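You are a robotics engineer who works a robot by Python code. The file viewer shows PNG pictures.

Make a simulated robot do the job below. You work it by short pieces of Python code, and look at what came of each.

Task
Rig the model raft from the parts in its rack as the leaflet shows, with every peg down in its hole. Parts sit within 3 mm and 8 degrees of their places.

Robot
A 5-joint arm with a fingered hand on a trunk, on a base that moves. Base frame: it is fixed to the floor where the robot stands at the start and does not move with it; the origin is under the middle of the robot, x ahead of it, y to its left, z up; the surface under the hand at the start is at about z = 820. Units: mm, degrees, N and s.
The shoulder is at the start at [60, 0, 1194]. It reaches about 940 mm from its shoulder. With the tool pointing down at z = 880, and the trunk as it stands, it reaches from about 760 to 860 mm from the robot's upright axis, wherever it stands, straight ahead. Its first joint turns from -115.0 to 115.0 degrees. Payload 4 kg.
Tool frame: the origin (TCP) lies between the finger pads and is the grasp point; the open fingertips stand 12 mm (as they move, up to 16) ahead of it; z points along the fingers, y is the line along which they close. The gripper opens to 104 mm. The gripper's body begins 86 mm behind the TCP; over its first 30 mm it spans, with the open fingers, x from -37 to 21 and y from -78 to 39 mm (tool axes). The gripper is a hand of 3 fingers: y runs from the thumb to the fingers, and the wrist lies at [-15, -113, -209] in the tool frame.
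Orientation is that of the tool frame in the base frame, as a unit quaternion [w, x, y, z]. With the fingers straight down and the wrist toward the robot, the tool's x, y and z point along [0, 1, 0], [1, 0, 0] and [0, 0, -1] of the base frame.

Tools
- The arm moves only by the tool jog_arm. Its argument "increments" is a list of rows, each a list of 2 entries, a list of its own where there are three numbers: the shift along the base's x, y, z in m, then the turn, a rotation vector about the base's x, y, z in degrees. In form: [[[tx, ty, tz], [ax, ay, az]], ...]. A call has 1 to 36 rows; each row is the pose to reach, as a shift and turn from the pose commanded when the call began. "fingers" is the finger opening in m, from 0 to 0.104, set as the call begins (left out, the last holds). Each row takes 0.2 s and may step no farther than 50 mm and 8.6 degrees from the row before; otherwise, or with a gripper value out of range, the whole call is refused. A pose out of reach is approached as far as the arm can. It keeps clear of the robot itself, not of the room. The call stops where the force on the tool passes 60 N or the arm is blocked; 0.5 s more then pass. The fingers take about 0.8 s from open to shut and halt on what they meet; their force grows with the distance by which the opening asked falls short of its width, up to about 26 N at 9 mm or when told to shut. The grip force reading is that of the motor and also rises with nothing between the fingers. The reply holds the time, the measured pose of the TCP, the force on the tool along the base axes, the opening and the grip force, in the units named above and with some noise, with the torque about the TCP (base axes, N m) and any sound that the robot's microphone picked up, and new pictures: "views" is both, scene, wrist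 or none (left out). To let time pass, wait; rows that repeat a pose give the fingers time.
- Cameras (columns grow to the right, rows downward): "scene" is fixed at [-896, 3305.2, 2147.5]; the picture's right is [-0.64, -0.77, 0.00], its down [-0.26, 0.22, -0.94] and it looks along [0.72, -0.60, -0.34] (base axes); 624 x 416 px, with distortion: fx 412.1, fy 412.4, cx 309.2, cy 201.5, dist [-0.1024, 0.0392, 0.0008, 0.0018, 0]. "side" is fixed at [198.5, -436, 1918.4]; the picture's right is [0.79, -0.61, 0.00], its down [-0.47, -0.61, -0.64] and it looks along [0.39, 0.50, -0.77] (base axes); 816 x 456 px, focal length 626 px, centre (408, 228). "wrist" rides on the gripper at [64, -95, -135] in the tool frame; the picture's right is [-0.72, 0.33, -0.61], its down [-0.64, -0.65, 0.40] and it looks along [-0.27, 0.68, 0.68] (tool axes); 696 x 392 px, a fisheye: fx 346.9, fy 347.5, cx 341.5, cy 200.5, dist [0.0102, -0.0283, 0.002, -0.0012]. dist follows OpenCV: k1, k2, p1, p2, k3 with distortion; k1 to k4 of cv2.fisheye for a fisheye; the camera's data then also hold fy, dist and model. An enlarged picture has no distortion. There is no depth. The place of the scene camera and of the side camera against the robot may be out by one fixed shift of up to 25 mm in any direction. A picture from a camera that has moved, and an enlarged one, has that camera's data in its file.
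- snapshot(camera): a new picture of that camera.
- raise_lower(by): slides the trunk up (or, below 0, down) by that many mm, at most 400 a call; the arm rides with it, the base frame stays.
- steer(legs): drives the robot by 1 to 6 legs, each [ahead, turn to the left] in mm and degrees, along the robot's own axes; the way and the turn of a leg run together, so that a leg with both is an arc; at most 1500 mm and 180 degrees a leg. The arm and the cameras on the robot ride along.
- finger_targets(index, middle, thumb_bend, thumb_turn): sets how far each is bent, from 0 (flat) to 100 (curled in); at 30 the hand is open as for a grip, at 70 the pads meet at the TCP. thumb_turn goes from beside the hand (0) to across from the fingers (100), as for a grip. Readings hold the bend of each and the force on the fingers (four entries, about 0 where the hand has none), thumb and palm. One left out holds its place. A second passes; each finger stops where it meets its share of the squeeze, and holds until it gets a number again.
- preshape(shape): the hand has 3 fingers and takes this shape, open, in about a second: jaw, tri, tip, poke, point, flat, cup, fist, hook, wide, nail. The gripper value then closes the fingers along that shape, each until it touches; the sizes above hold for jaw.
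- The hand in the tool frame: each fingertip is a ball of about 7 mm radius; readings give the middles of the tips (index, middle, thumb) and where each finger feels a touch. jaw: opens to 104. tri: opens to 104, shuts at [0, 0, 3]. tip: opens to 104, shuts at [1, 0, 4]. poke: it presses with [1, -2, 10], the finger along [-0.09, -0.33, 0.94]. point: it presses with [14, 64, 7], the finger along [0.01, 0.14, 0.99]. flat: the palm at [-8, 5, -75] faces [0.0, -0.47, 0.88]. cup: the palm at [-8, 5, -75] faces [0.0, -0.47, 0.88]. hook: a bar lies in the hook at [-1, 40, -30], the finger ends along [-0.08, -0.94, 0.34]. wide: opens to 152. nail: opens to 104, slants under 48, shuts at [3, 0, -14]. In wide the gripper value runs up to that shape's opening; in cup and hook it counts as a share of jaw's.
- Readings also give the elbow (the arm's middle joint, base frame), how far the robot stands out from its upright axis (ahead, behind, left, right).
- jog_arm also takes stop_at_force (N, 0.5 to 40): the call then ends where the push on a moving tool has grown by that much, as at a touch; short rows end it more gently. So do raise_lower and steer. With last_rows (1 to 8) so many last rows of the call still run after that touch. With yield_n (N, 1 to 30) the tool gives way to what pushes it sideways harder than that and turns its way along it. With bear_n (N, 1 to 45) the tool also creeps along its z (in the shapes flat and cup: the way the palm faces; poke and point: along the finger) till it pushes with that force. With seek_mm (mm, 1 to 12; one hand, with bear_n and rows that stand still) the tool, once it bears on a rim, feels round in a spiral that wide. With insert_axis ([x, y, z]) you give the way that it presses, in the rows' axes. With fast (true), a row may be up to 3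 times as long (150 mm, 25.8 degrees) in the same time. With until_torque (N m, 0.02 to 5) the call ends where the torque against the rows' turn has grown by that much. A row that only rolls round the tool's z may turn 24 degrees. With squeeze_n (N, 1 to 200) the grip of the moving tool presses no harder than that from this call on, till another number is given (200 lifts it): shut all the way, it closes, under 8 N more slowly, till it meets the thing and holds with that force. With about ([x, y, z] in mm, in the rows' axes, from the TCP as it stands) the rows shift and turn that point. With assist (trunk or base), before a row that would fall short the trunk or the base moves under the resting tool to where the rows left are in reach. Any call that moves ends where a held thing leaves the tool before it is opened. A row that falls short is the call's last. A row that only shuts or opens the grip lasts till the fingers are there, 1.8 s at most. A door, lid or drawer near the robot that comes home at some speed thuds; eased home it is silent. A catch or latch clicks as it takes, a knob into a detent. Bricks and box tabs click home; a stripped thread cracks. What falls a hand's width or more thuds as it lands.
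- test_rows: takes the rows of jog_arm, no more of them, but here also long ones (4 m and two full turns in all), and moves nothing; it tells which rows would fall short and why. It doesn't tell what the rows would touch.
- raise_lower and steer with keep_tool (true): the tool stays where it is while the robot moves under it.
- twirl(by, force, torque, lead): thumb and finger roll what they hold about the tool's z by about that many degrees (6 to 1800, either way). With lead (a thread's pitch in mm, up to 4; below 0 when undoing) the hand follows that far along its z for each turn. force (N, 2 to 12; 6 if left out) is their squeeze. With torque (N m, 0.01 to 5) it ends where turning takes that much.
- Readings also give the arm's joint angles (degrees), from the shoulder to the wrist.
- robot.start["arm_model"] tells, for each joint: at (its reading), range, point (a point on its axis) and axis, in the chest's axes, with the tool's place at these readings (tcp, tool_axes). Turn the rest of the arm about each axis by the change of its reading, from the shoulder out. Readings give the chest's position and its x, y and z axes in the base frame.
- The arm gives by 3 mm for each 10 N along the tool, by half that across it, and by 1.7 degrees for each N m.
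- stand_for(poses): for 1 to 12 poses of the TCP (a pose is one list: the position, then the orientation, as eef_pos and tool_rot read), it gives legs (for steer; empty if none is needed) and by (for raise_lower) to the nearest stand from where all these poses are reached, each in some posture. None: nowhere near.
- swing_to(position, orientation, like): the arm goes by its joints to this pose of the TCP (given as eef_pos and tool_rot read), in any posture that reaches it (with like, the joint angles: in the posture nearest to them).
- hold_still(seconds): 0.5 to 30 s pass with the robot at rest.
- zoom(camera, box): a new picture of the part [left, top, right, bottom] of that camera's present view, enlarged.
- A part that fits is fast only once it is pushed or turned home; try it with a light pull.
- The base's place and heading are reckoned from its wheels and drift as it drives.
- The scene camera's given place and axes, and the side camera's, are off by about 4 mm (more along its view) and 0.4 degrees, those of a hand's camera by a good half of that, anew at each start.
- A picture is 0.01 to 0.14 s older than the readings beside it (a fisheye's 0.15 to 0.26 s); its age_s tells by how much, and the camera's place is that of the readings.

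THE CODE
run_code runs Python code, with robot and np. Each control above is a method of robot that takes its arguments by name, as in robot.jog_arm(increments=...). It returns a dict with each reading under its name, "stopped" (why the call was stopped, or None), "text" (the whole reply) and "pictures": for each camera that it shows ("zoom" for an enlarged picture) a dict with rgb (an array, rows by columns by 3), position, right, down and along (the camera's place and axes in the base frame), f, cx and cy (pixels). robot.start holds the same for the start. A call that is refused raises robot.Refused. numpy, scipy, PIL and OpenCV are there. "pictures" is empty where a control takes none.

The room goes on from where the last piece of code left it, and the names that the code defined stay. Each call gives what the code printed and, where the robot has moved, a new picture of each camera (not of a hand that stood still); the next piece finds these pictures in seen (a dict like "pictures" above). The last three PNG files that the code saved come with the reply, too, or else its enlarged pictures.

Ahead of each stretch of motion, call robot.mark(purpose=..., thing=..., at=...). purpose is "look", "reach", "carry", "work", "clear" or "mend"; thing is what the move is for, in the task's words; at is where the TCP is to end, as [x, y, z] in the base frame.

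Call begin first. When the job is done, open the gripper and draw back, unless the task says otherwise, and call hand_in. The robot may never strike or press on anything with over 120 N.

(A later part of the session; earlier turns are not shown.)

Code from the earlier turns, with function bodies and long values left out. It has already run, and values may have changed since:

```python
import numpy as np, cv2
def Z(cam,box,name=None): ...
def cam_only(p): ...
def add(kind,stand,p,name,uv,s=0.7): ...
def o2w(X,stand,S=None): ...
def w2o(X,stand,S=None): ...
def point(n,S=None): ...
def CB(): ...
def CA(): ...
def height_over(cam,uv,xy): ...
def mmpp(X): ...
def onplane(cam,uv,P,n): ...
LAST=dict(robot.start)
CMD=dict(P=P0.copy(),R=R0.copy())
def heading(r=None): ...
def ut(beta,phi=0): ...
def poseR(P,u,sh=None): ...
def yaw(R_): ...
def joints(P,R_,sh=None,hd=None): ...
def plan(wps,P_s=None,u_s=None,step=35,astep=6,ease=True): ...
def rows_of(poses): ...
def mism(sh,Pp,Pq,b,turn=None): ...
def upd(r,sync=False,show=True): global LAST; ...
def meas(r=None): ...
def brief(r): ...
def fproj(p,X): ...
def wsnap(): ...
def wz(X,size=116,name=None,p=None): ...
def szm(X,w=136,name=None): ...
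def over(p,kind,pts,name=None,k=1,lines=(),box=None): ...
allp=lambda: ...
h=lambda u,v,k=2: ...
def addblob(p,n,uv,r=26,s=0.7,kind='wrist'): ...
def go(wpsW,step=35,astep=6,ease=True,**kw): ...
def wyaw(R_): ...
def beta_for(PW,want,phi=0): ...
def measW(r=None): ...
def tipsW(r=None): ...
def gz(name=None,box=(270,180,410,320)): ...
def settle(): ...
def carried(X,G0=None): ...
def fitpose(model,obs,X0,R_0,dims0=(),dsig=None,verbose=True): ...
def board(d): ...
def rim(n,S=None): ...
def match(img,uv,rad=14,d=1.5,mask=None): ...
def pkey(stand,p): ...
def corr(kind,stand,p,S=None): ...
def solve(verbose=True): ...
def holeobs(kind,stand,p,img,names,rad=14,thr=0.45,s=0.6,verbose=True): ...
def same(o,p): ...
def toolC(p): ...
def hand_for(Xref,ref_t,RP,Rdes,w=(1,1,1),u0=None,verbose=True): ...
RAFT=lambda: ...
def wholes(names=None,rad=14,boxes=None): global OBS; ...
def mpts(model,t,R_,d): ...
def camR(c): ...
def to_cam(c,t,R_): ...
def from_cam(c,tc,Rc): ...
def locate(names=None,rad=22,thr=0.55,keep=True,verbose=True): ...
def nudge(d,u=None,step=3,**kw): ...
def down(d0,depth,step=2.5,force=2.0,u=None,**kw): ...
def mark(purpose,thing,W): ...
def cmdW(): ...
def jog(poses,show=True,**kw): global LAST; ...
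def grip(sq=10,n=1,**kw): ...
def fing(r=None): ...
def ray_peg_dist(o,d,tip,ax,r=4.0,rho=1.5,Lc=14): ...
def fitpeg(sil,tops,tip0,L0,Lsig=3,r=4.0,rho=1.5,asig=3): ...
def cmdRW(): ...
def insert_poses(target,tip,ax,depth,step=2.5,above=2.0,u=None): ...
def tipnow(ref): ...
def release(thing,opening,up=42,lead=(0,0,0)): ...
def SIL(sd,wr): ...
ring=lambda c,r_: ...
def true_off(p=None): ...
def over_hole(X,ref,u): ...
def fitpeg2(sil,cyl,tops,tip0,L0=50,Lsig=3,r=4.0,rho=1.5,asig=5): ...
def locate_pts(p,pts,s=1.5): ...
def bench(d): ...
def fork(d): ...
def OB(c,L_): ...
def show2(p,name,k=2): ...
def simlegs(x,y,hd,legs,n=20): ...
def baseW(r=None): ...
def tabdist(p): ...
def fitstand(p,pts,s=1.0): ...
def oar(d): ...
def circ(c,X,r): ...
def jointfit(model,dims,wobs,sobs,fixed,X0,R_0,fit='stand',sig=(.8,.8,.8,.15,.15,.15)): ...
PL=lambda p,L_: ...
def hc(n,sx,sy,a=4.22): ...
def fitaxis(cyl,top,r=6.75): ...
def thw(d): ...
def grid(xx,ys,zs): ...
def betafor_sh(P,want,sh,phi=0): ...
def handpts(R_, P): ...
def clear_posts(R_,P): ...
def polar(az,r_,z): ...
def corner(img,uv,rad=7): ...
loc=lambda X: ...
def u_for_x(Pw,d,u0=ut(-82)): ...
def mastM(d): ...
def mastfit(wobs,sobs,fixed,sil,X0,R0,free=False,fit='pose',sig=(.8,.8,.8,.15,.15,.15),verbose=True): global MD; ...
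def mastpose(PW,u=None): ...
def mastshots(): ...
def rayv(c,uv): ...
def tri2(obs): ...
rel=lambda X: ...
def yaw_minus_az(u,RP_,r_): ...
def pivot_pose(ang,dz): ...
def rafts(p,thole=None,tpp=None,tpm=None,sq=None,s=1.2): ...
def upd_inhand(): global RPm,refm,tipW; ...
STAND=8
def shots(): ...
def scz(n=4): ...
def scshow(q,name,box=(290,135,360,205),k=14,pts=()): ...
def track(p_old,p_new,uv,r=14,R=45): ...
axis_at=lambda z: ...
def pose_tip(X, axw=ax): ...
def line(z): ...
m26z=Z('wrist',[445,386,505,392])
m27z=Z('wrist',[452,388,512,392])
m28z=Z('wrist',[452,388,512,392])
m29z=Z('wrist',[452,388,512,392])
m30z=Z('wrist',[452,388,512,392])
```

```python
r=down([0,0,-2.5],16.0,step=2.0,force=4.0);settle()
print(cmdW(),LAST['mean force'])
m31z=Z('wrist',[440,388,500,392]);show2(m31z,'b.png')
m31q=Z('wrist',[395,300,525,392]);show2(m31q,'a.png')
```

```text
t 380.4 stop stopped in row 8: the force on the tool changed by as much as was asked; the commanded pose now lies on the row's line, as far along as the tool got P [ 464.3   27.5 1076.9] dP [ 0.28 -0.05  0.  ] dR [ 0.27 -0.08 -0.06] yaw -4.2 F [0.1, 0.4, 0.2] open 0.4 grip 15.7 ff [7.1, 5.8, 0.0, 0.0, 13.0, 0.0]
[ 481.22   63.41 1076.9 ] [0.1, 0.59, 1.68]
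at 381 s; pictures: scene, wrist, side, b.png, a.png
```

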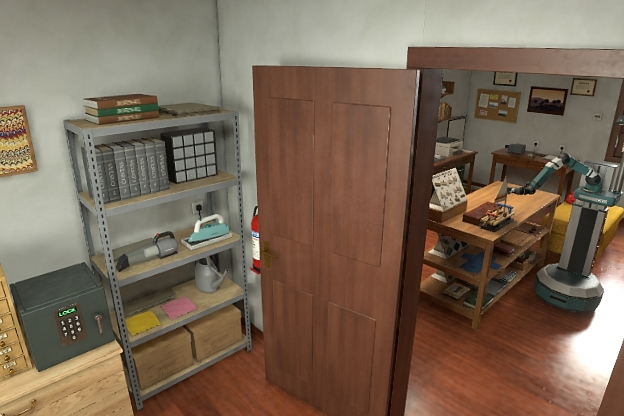

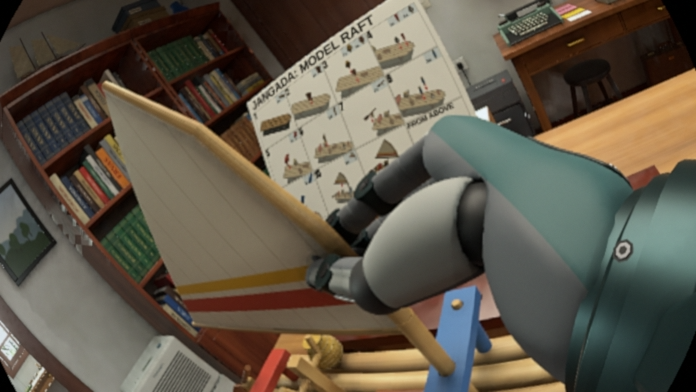

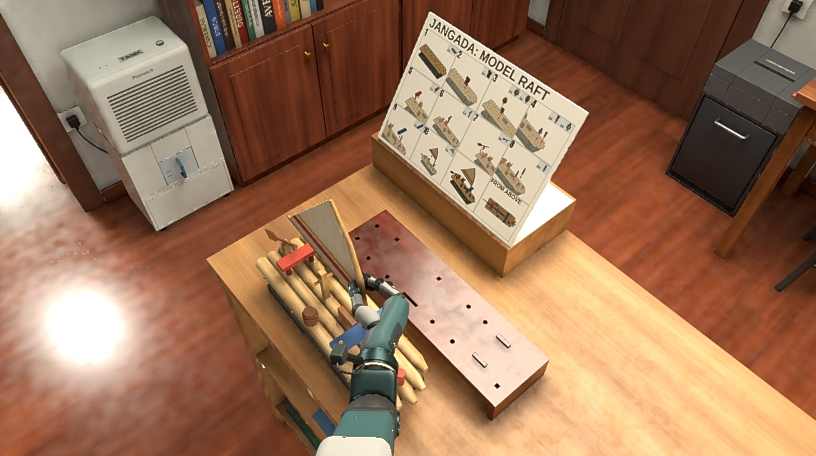

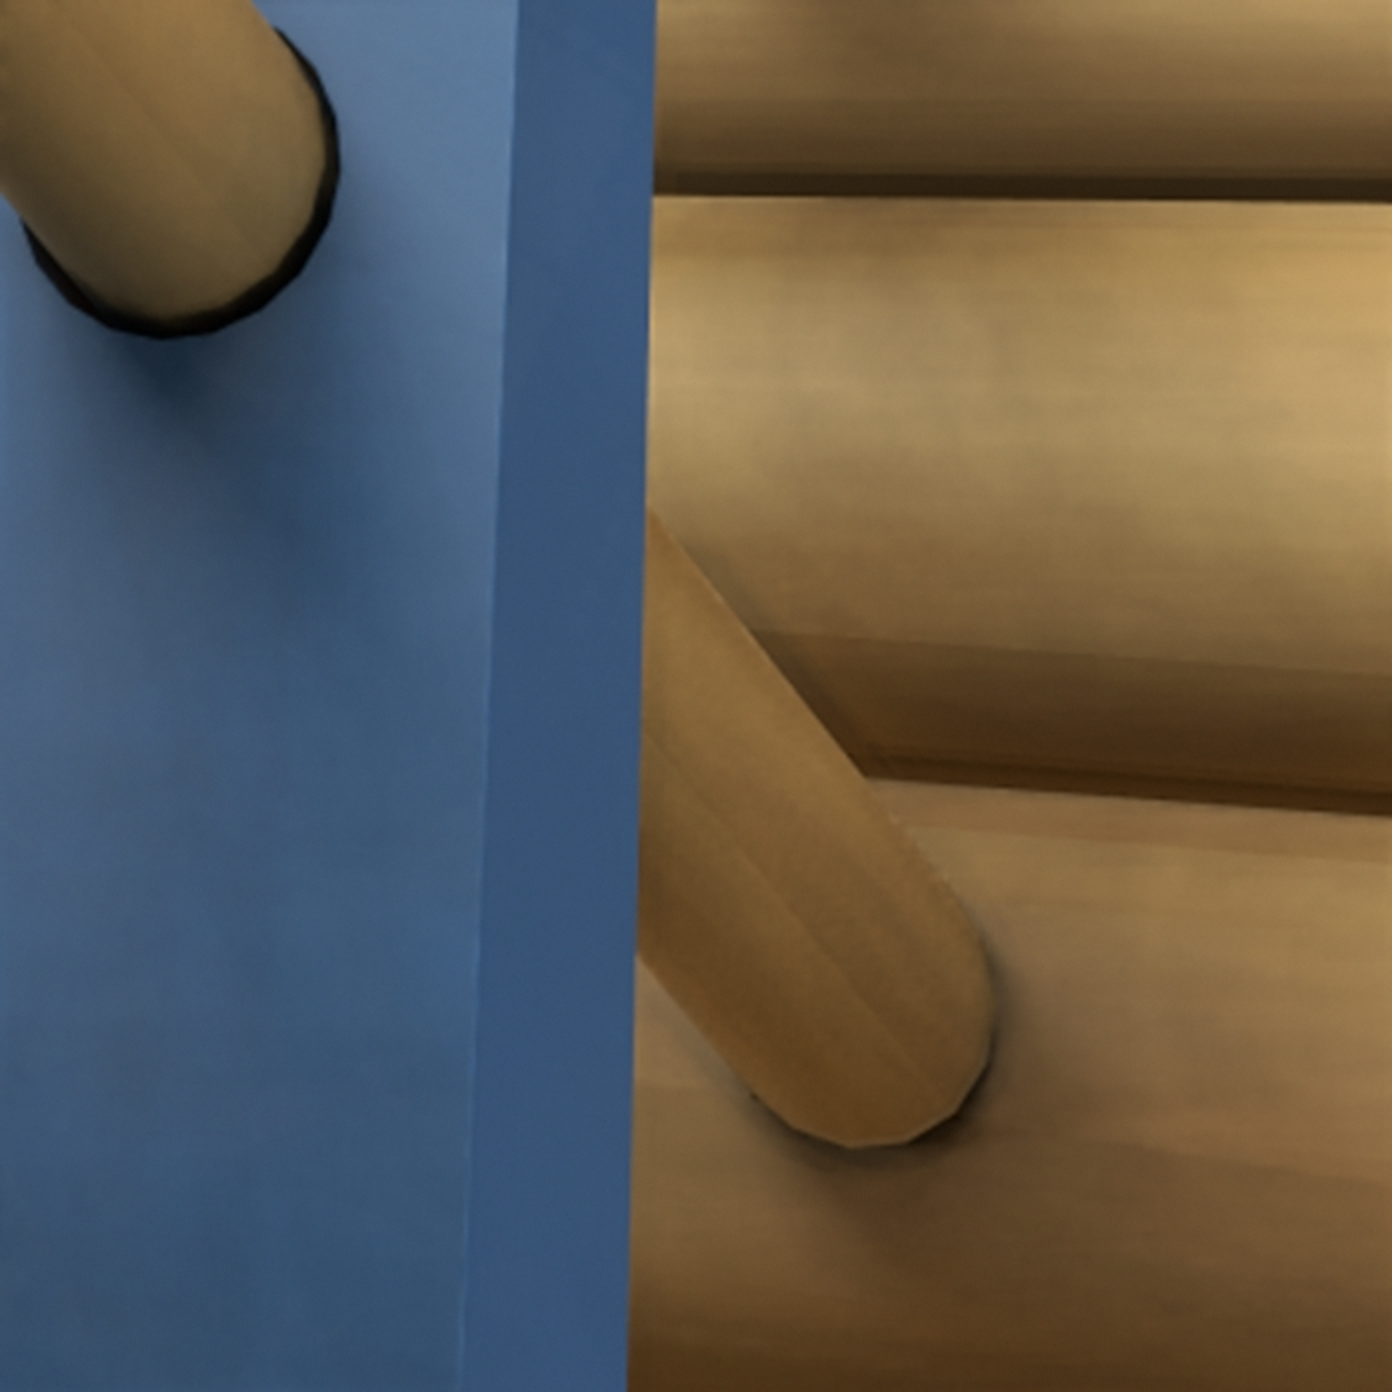

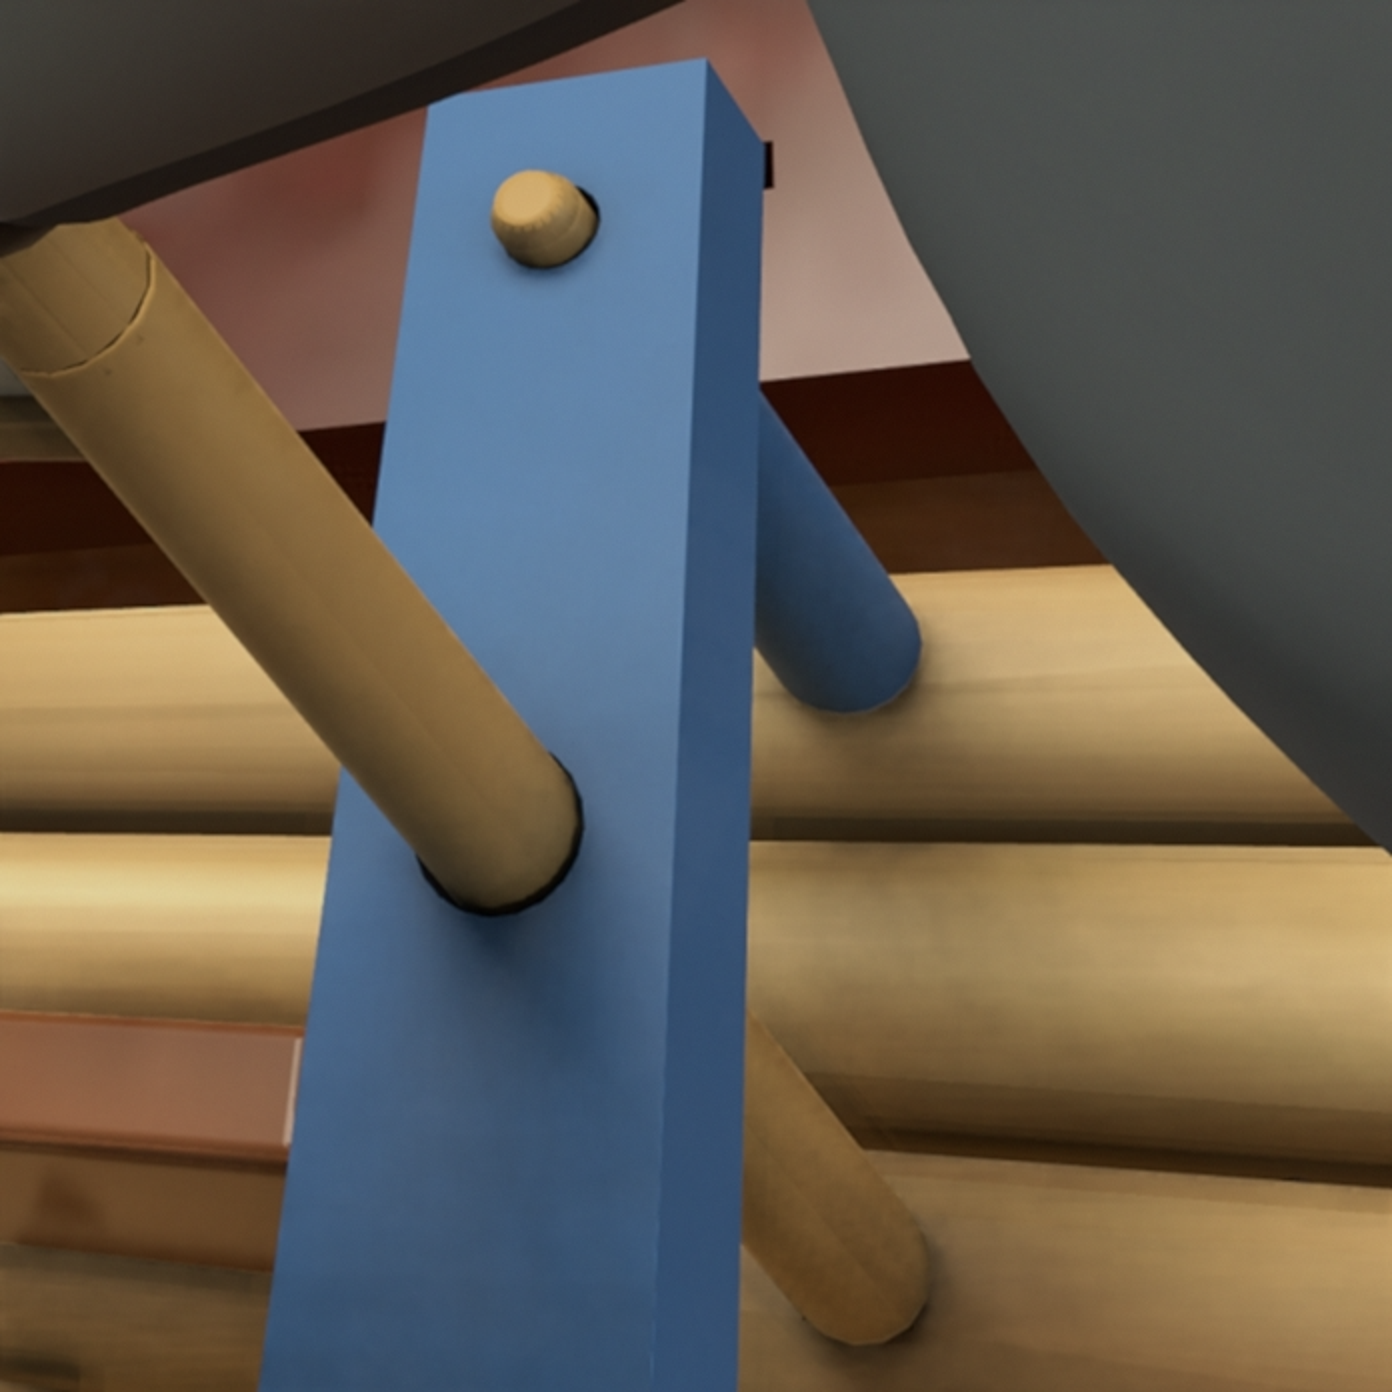

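```python
print(cmdW(), CMD)
print(cmdRW())
```

```text
[ 481.22   63.41 1076.9 ] {'P': array([ 464.02,   27.55, 1076.9 ]), 'R': array([[-0.05,  1.  ,  0.08],
       [ 0.19, -0.07,  0.98],
       [ 0.98,  0.06, -0.19]])}
[[-0.06  1.    0.03]
 [ 0.19 -0.02  0.98]
 [ 0.98  0.06 -0.19]]
at 381 s; pictures: none, as the robot has not moved
```

```python
mark('clear','mast',np.array([430,-120,1125.]))
r=jog([(CMD['P']+[0,0,0.5],CMD['R'].copy())],fingers=0.056)
print(r['text'])
```

```text
t 382.3 stop None P [ 464.4   27.6 1076.8] dP [ 0.38  0.05 -0.6 ] dR [ 0.27 -0.08 -0.06] yaw -4.2 F [0.4, 0.0, 0.1] open 54.8 grip 0.1 ff [0.0, 0.0, 0.0, 0.0, 0.1, 0.0]
time: 382.3
eef_pos: [464.4, 27.6, 1076.8]
tool_rot: [-0.417, 0.549, 0.538, 0.485]
contact_force: [0.4, 0.0, 0.1]
ft_torque: [-0.01, 0.01, 0.01]
opening: 54.8
grasp_force: 0.1
shape: jaw
bend: [49.0, 49.0, 50.0, 100.0]
finger forces: [0.0, 0.0, 0.0, 0.0, 0.1, 0.0]
fingertips: [[5.1, 35.4, 4.3], [-10.7, 34.8, 4.6], [0.2, -36.0, 2.5]]
joint angles: [41.8, 54.2, 0.0, 90.8, 0.0, -48.9, 80.8]
elbow: [175.8, -345.1, 1363.9]
joints allow a turn about the tool's z of: [0.0, 0.0]
trunk travel left (down, up): [-707.0, 283.0]
robot x, y, heading: [-18.1, -628.2, 89.9]
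stands out: [673.0, 286.0, 326.0, 549.0]
chest position: [-21.2, -626.8, 1193.8]
chest axes: [[0.004, 1.0, 0.0], [-1.0, 0.004, 0.0001], [0.0001, 0.0, 1.0]]
at 382 s; pictures: scene, wrist, side
```

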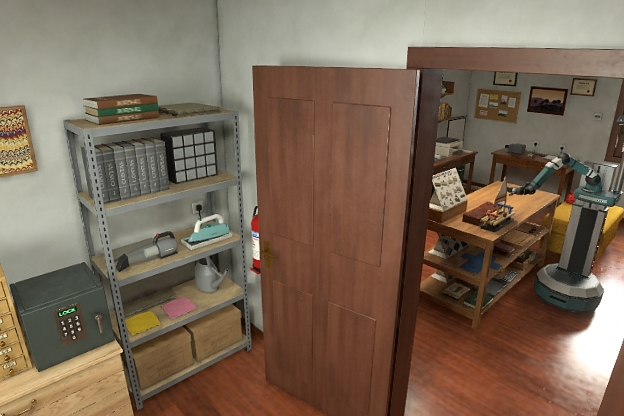

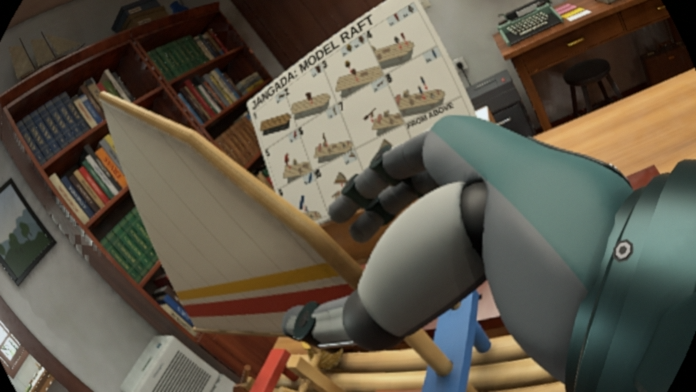

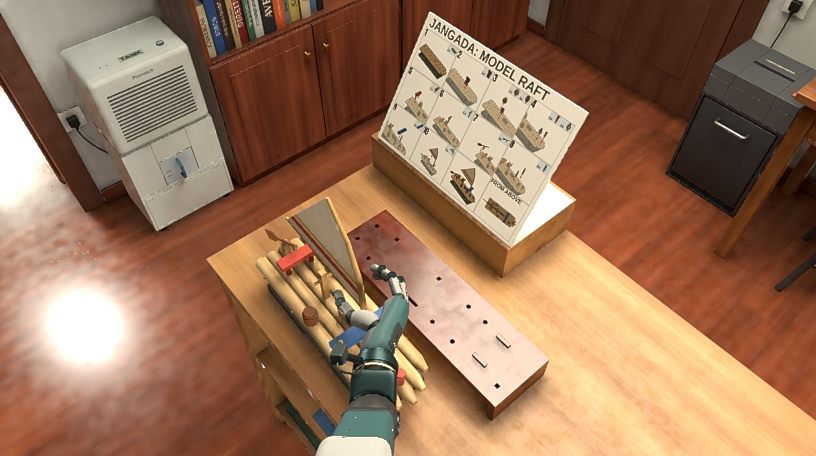

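```python
W=cmdW();z=cmdRW()[:,2]
u=CMD['R'][2].copy()
W1=W-z*65
W2=np.array([455,-90,1118.]);W3=np.array([400,-165,1150.])
import copy
pl=plan([(w2o(p,STAND),u) for p in (W1,W2,W3)],step=30,astep=6,ease=True)
print(len(pl)); 
print([np.round(np.linalg.norm(R_-CMD['R']),3) for _,R_ in pl])
print(robot.test_rows(increments=rows_of(pl))['text'])
```

```text
11
[np.float64(0.013), np.float64(0.039), np.float64(0.072), np.float64(0.103), np.float64(0.13), np.float64(0.155), np.float64(0.178), np.float64(0.194), np.float64(0.205), np.float64(0.21), np.float64(0.21)]
every row is in reach
fingertips at the last pose, as now bent (base frame): [[405.0, -199.0, 1157.0], [406.0, -202.0, 1141.0], [336.0, -185.0, 1147.0]]
at 382 s; pictures: scene, wrist, side
```

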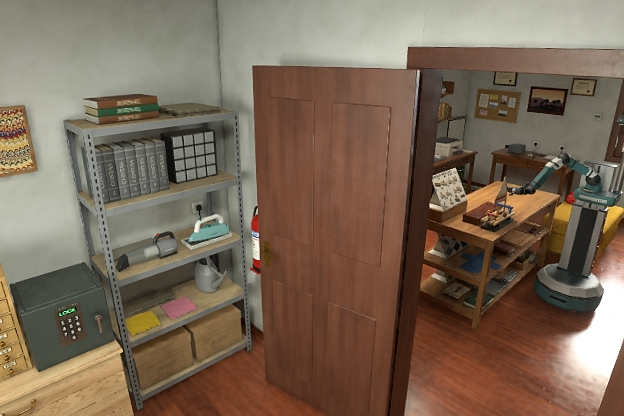

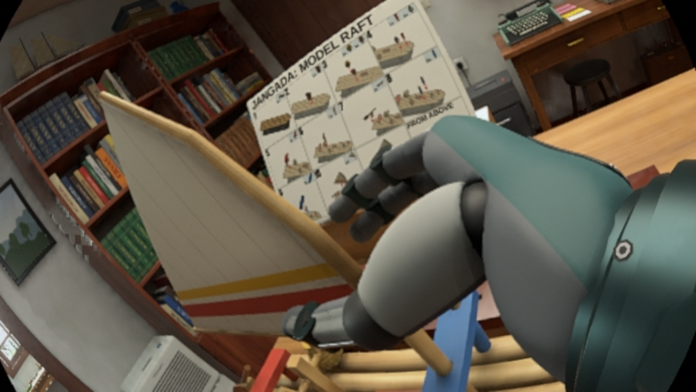

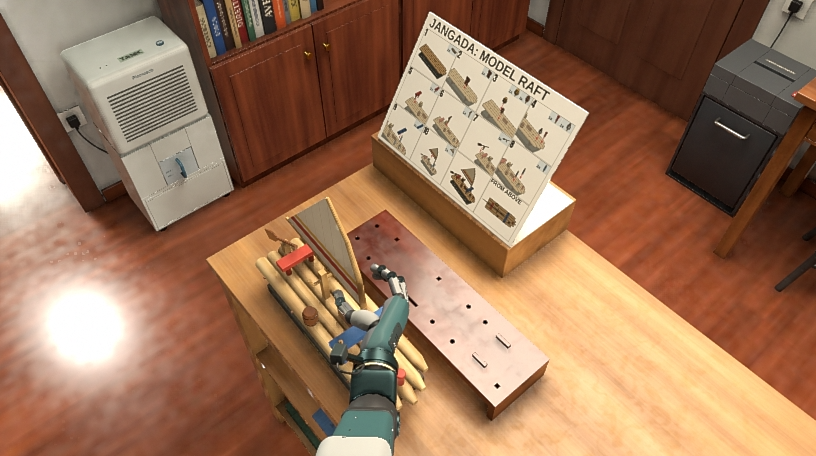

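```python
mark('clear','mast',W3)
r=jog(pl,views='both')
print(cmdW())
```

```text
t 384.8 stop None P [ 371.6 -197.3 1150.4] dP [ 0.95 -1.12  0.4 ] dR [-0.19  0.15 -0.22] yaw -12.9 F [-0.8, 0.1, 0.7] open 55.1 grip 0.0 ff [0.1, 0.0, 0.0, 0.0, 0.1, 0.0]
[ 400. -165. 1150.]
at 385 s; pictures: scene, wrist, side
```

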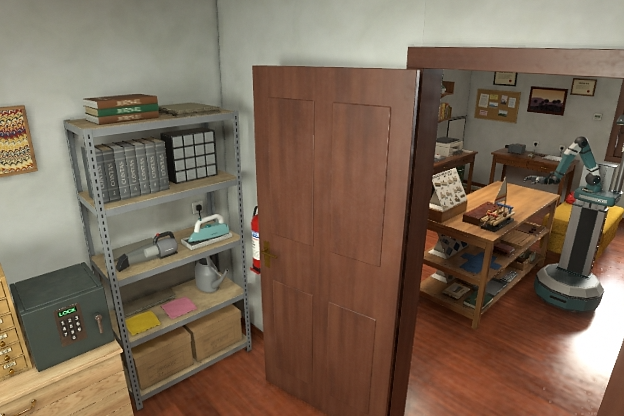

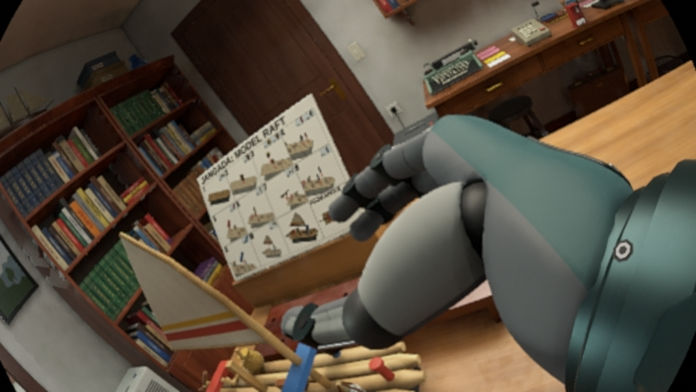

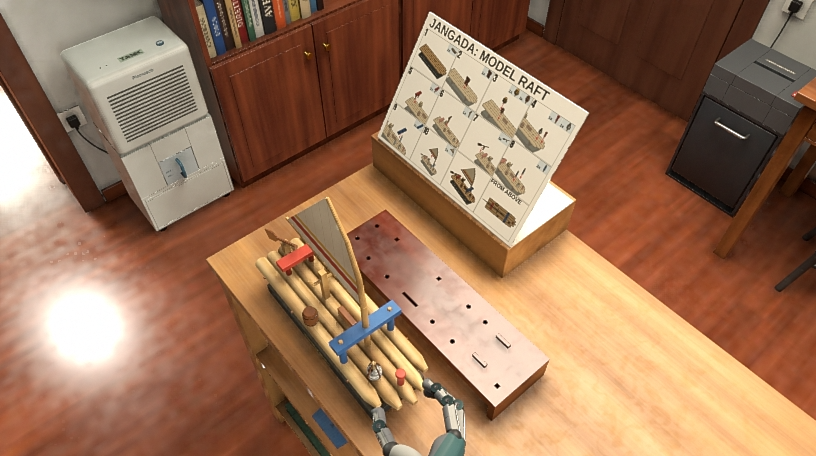

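```python
from PIL import Image
a=robot.zoom(camera='side',box=[230,190,470,420])['pictures']['zoom']
Image.fromarray(a['rgb']).save('f1.png')
b=robot.zoom(camera='side',box=[435,150,535,240])['pictures']['zoom']
Image.fromarray(b['rgb']).save('f2.png')
c=robot.zoom(camera='wrist',box=[100,220,440,392])['pictures']['zoom']
Image.fromarray(c['rgb']).save('f3.png')
print(a['rgb'].shape,b['rgb'].shape,c['rgb'].shape)
```

```text
(456, 816, 3) (456, 816, 3) (696, 696, 3)
at 385 s; pictures: f1.png, f2.png, f3.png
```

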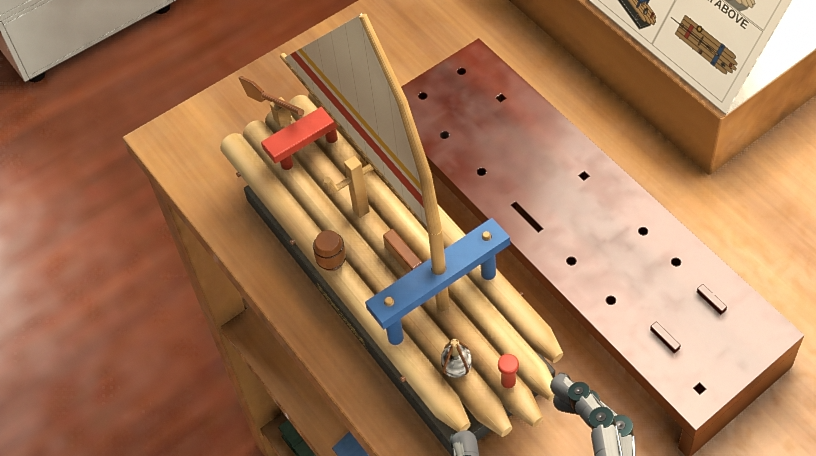

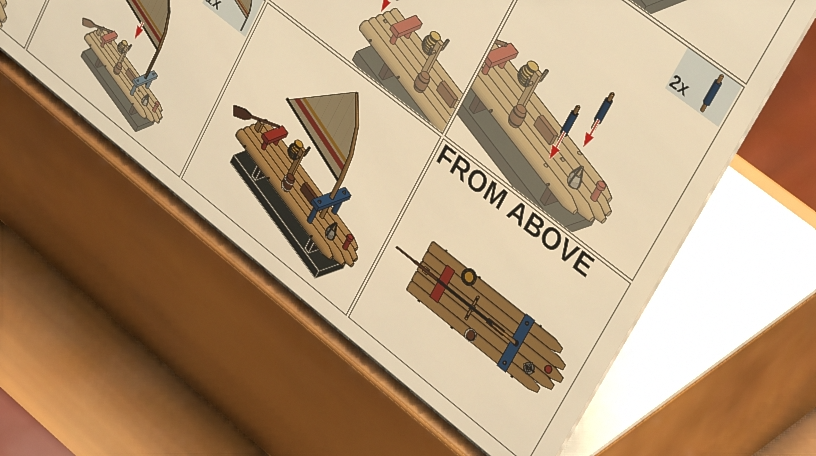

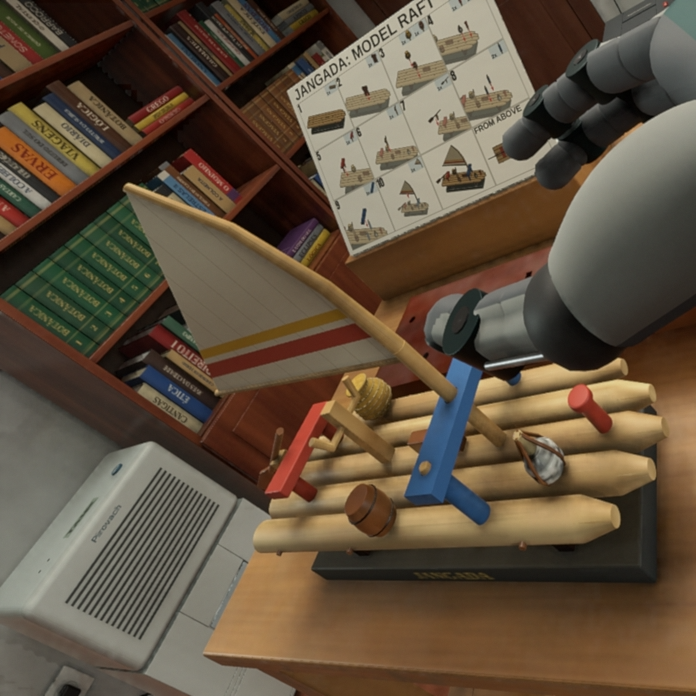

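```python
a=robot.zoom(camera='wrist',box=[270,330,410,392])['pictures']['zoom']
Image.fromarray(a['rgb']).save('f1.png')
b=robot.zoom(camera='side',box=[255,215,365,335])['pictures']['zoom']
Image.fromarray(b['rgb']).save('f2.png')
c=robot.zoom(camera='side',box=[315,290,435,400])['pictures']['zoom']
Image.fromarray(c['rgb']).save('f3.png')
```

```text
at 385 s; pictures: f1.png, f2.png, f3.png
```

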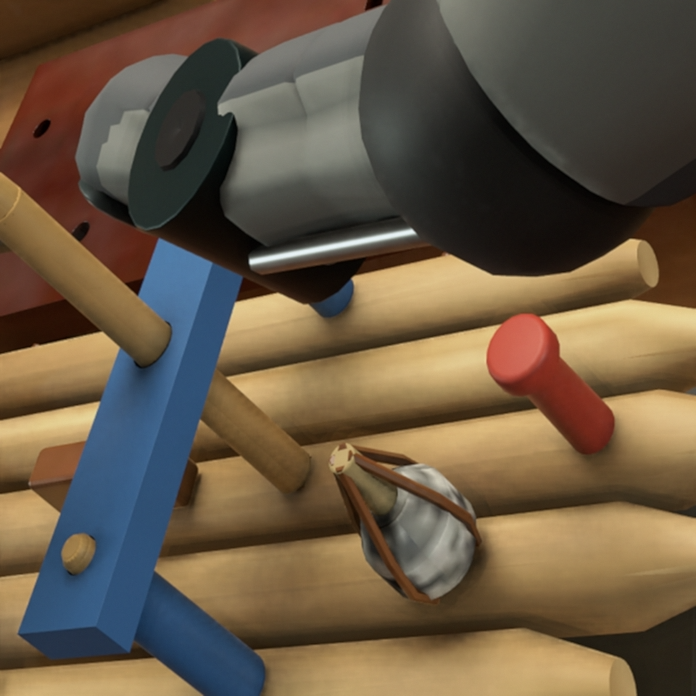

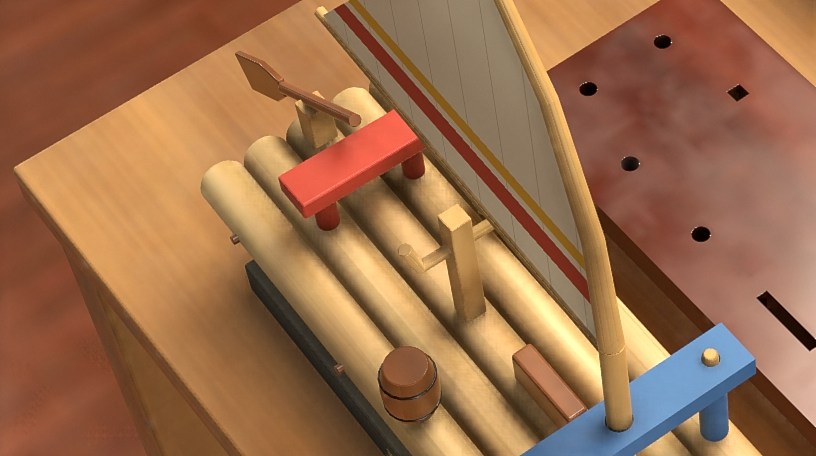

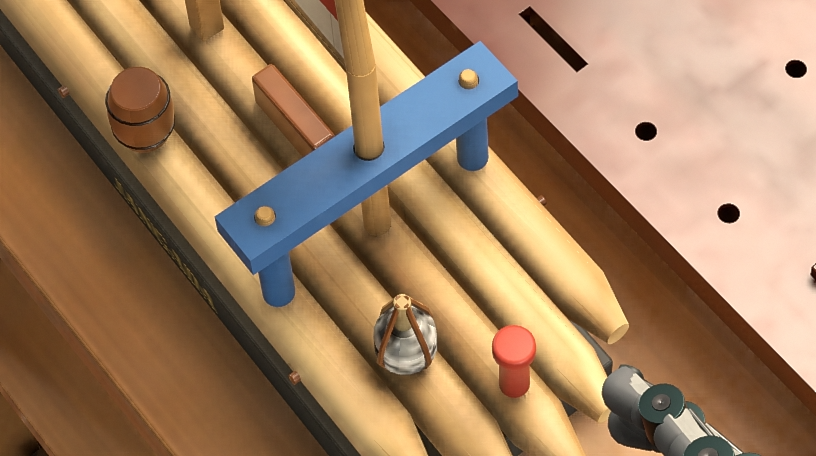

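```python
a=robot.zoom(camera='side',box=[395,20,595,135])['pictures']['zoom']
Image.fromarray(a['rgb']).save('f1.png')
b=robot.zoom(camera='side',box=[378,85,558,215])['pictures']['zoom']
Image.fromarray(b['rgb']).save('f2.png')
c=robot.zoom(camera='wrist',box=[195,325,295,392])['pictures']['zoom']
Image.fromarray(c['rgb']).save('f3.png')
```

```text
at 385 s; pictures: f1.png, f2.png, f3.png
```

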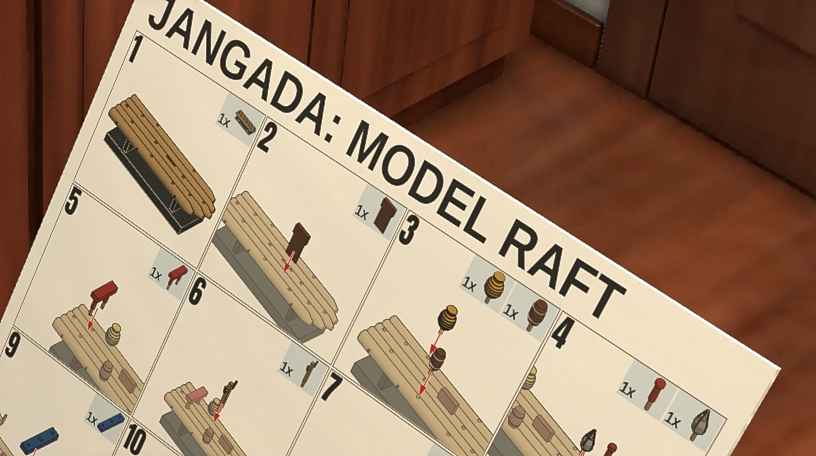

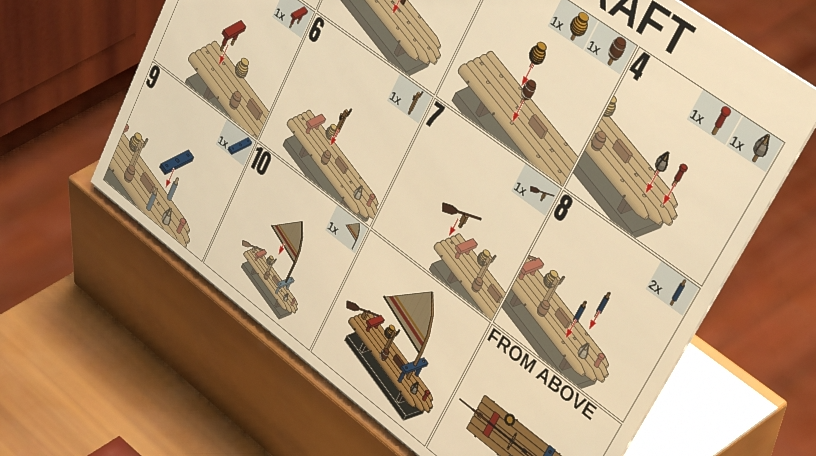

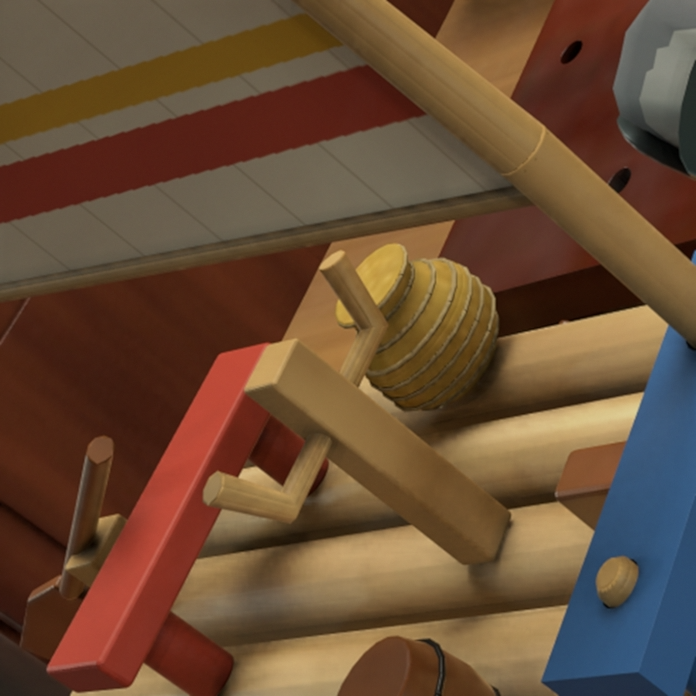

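Request:
hand_in()

```text
Handed in.
```

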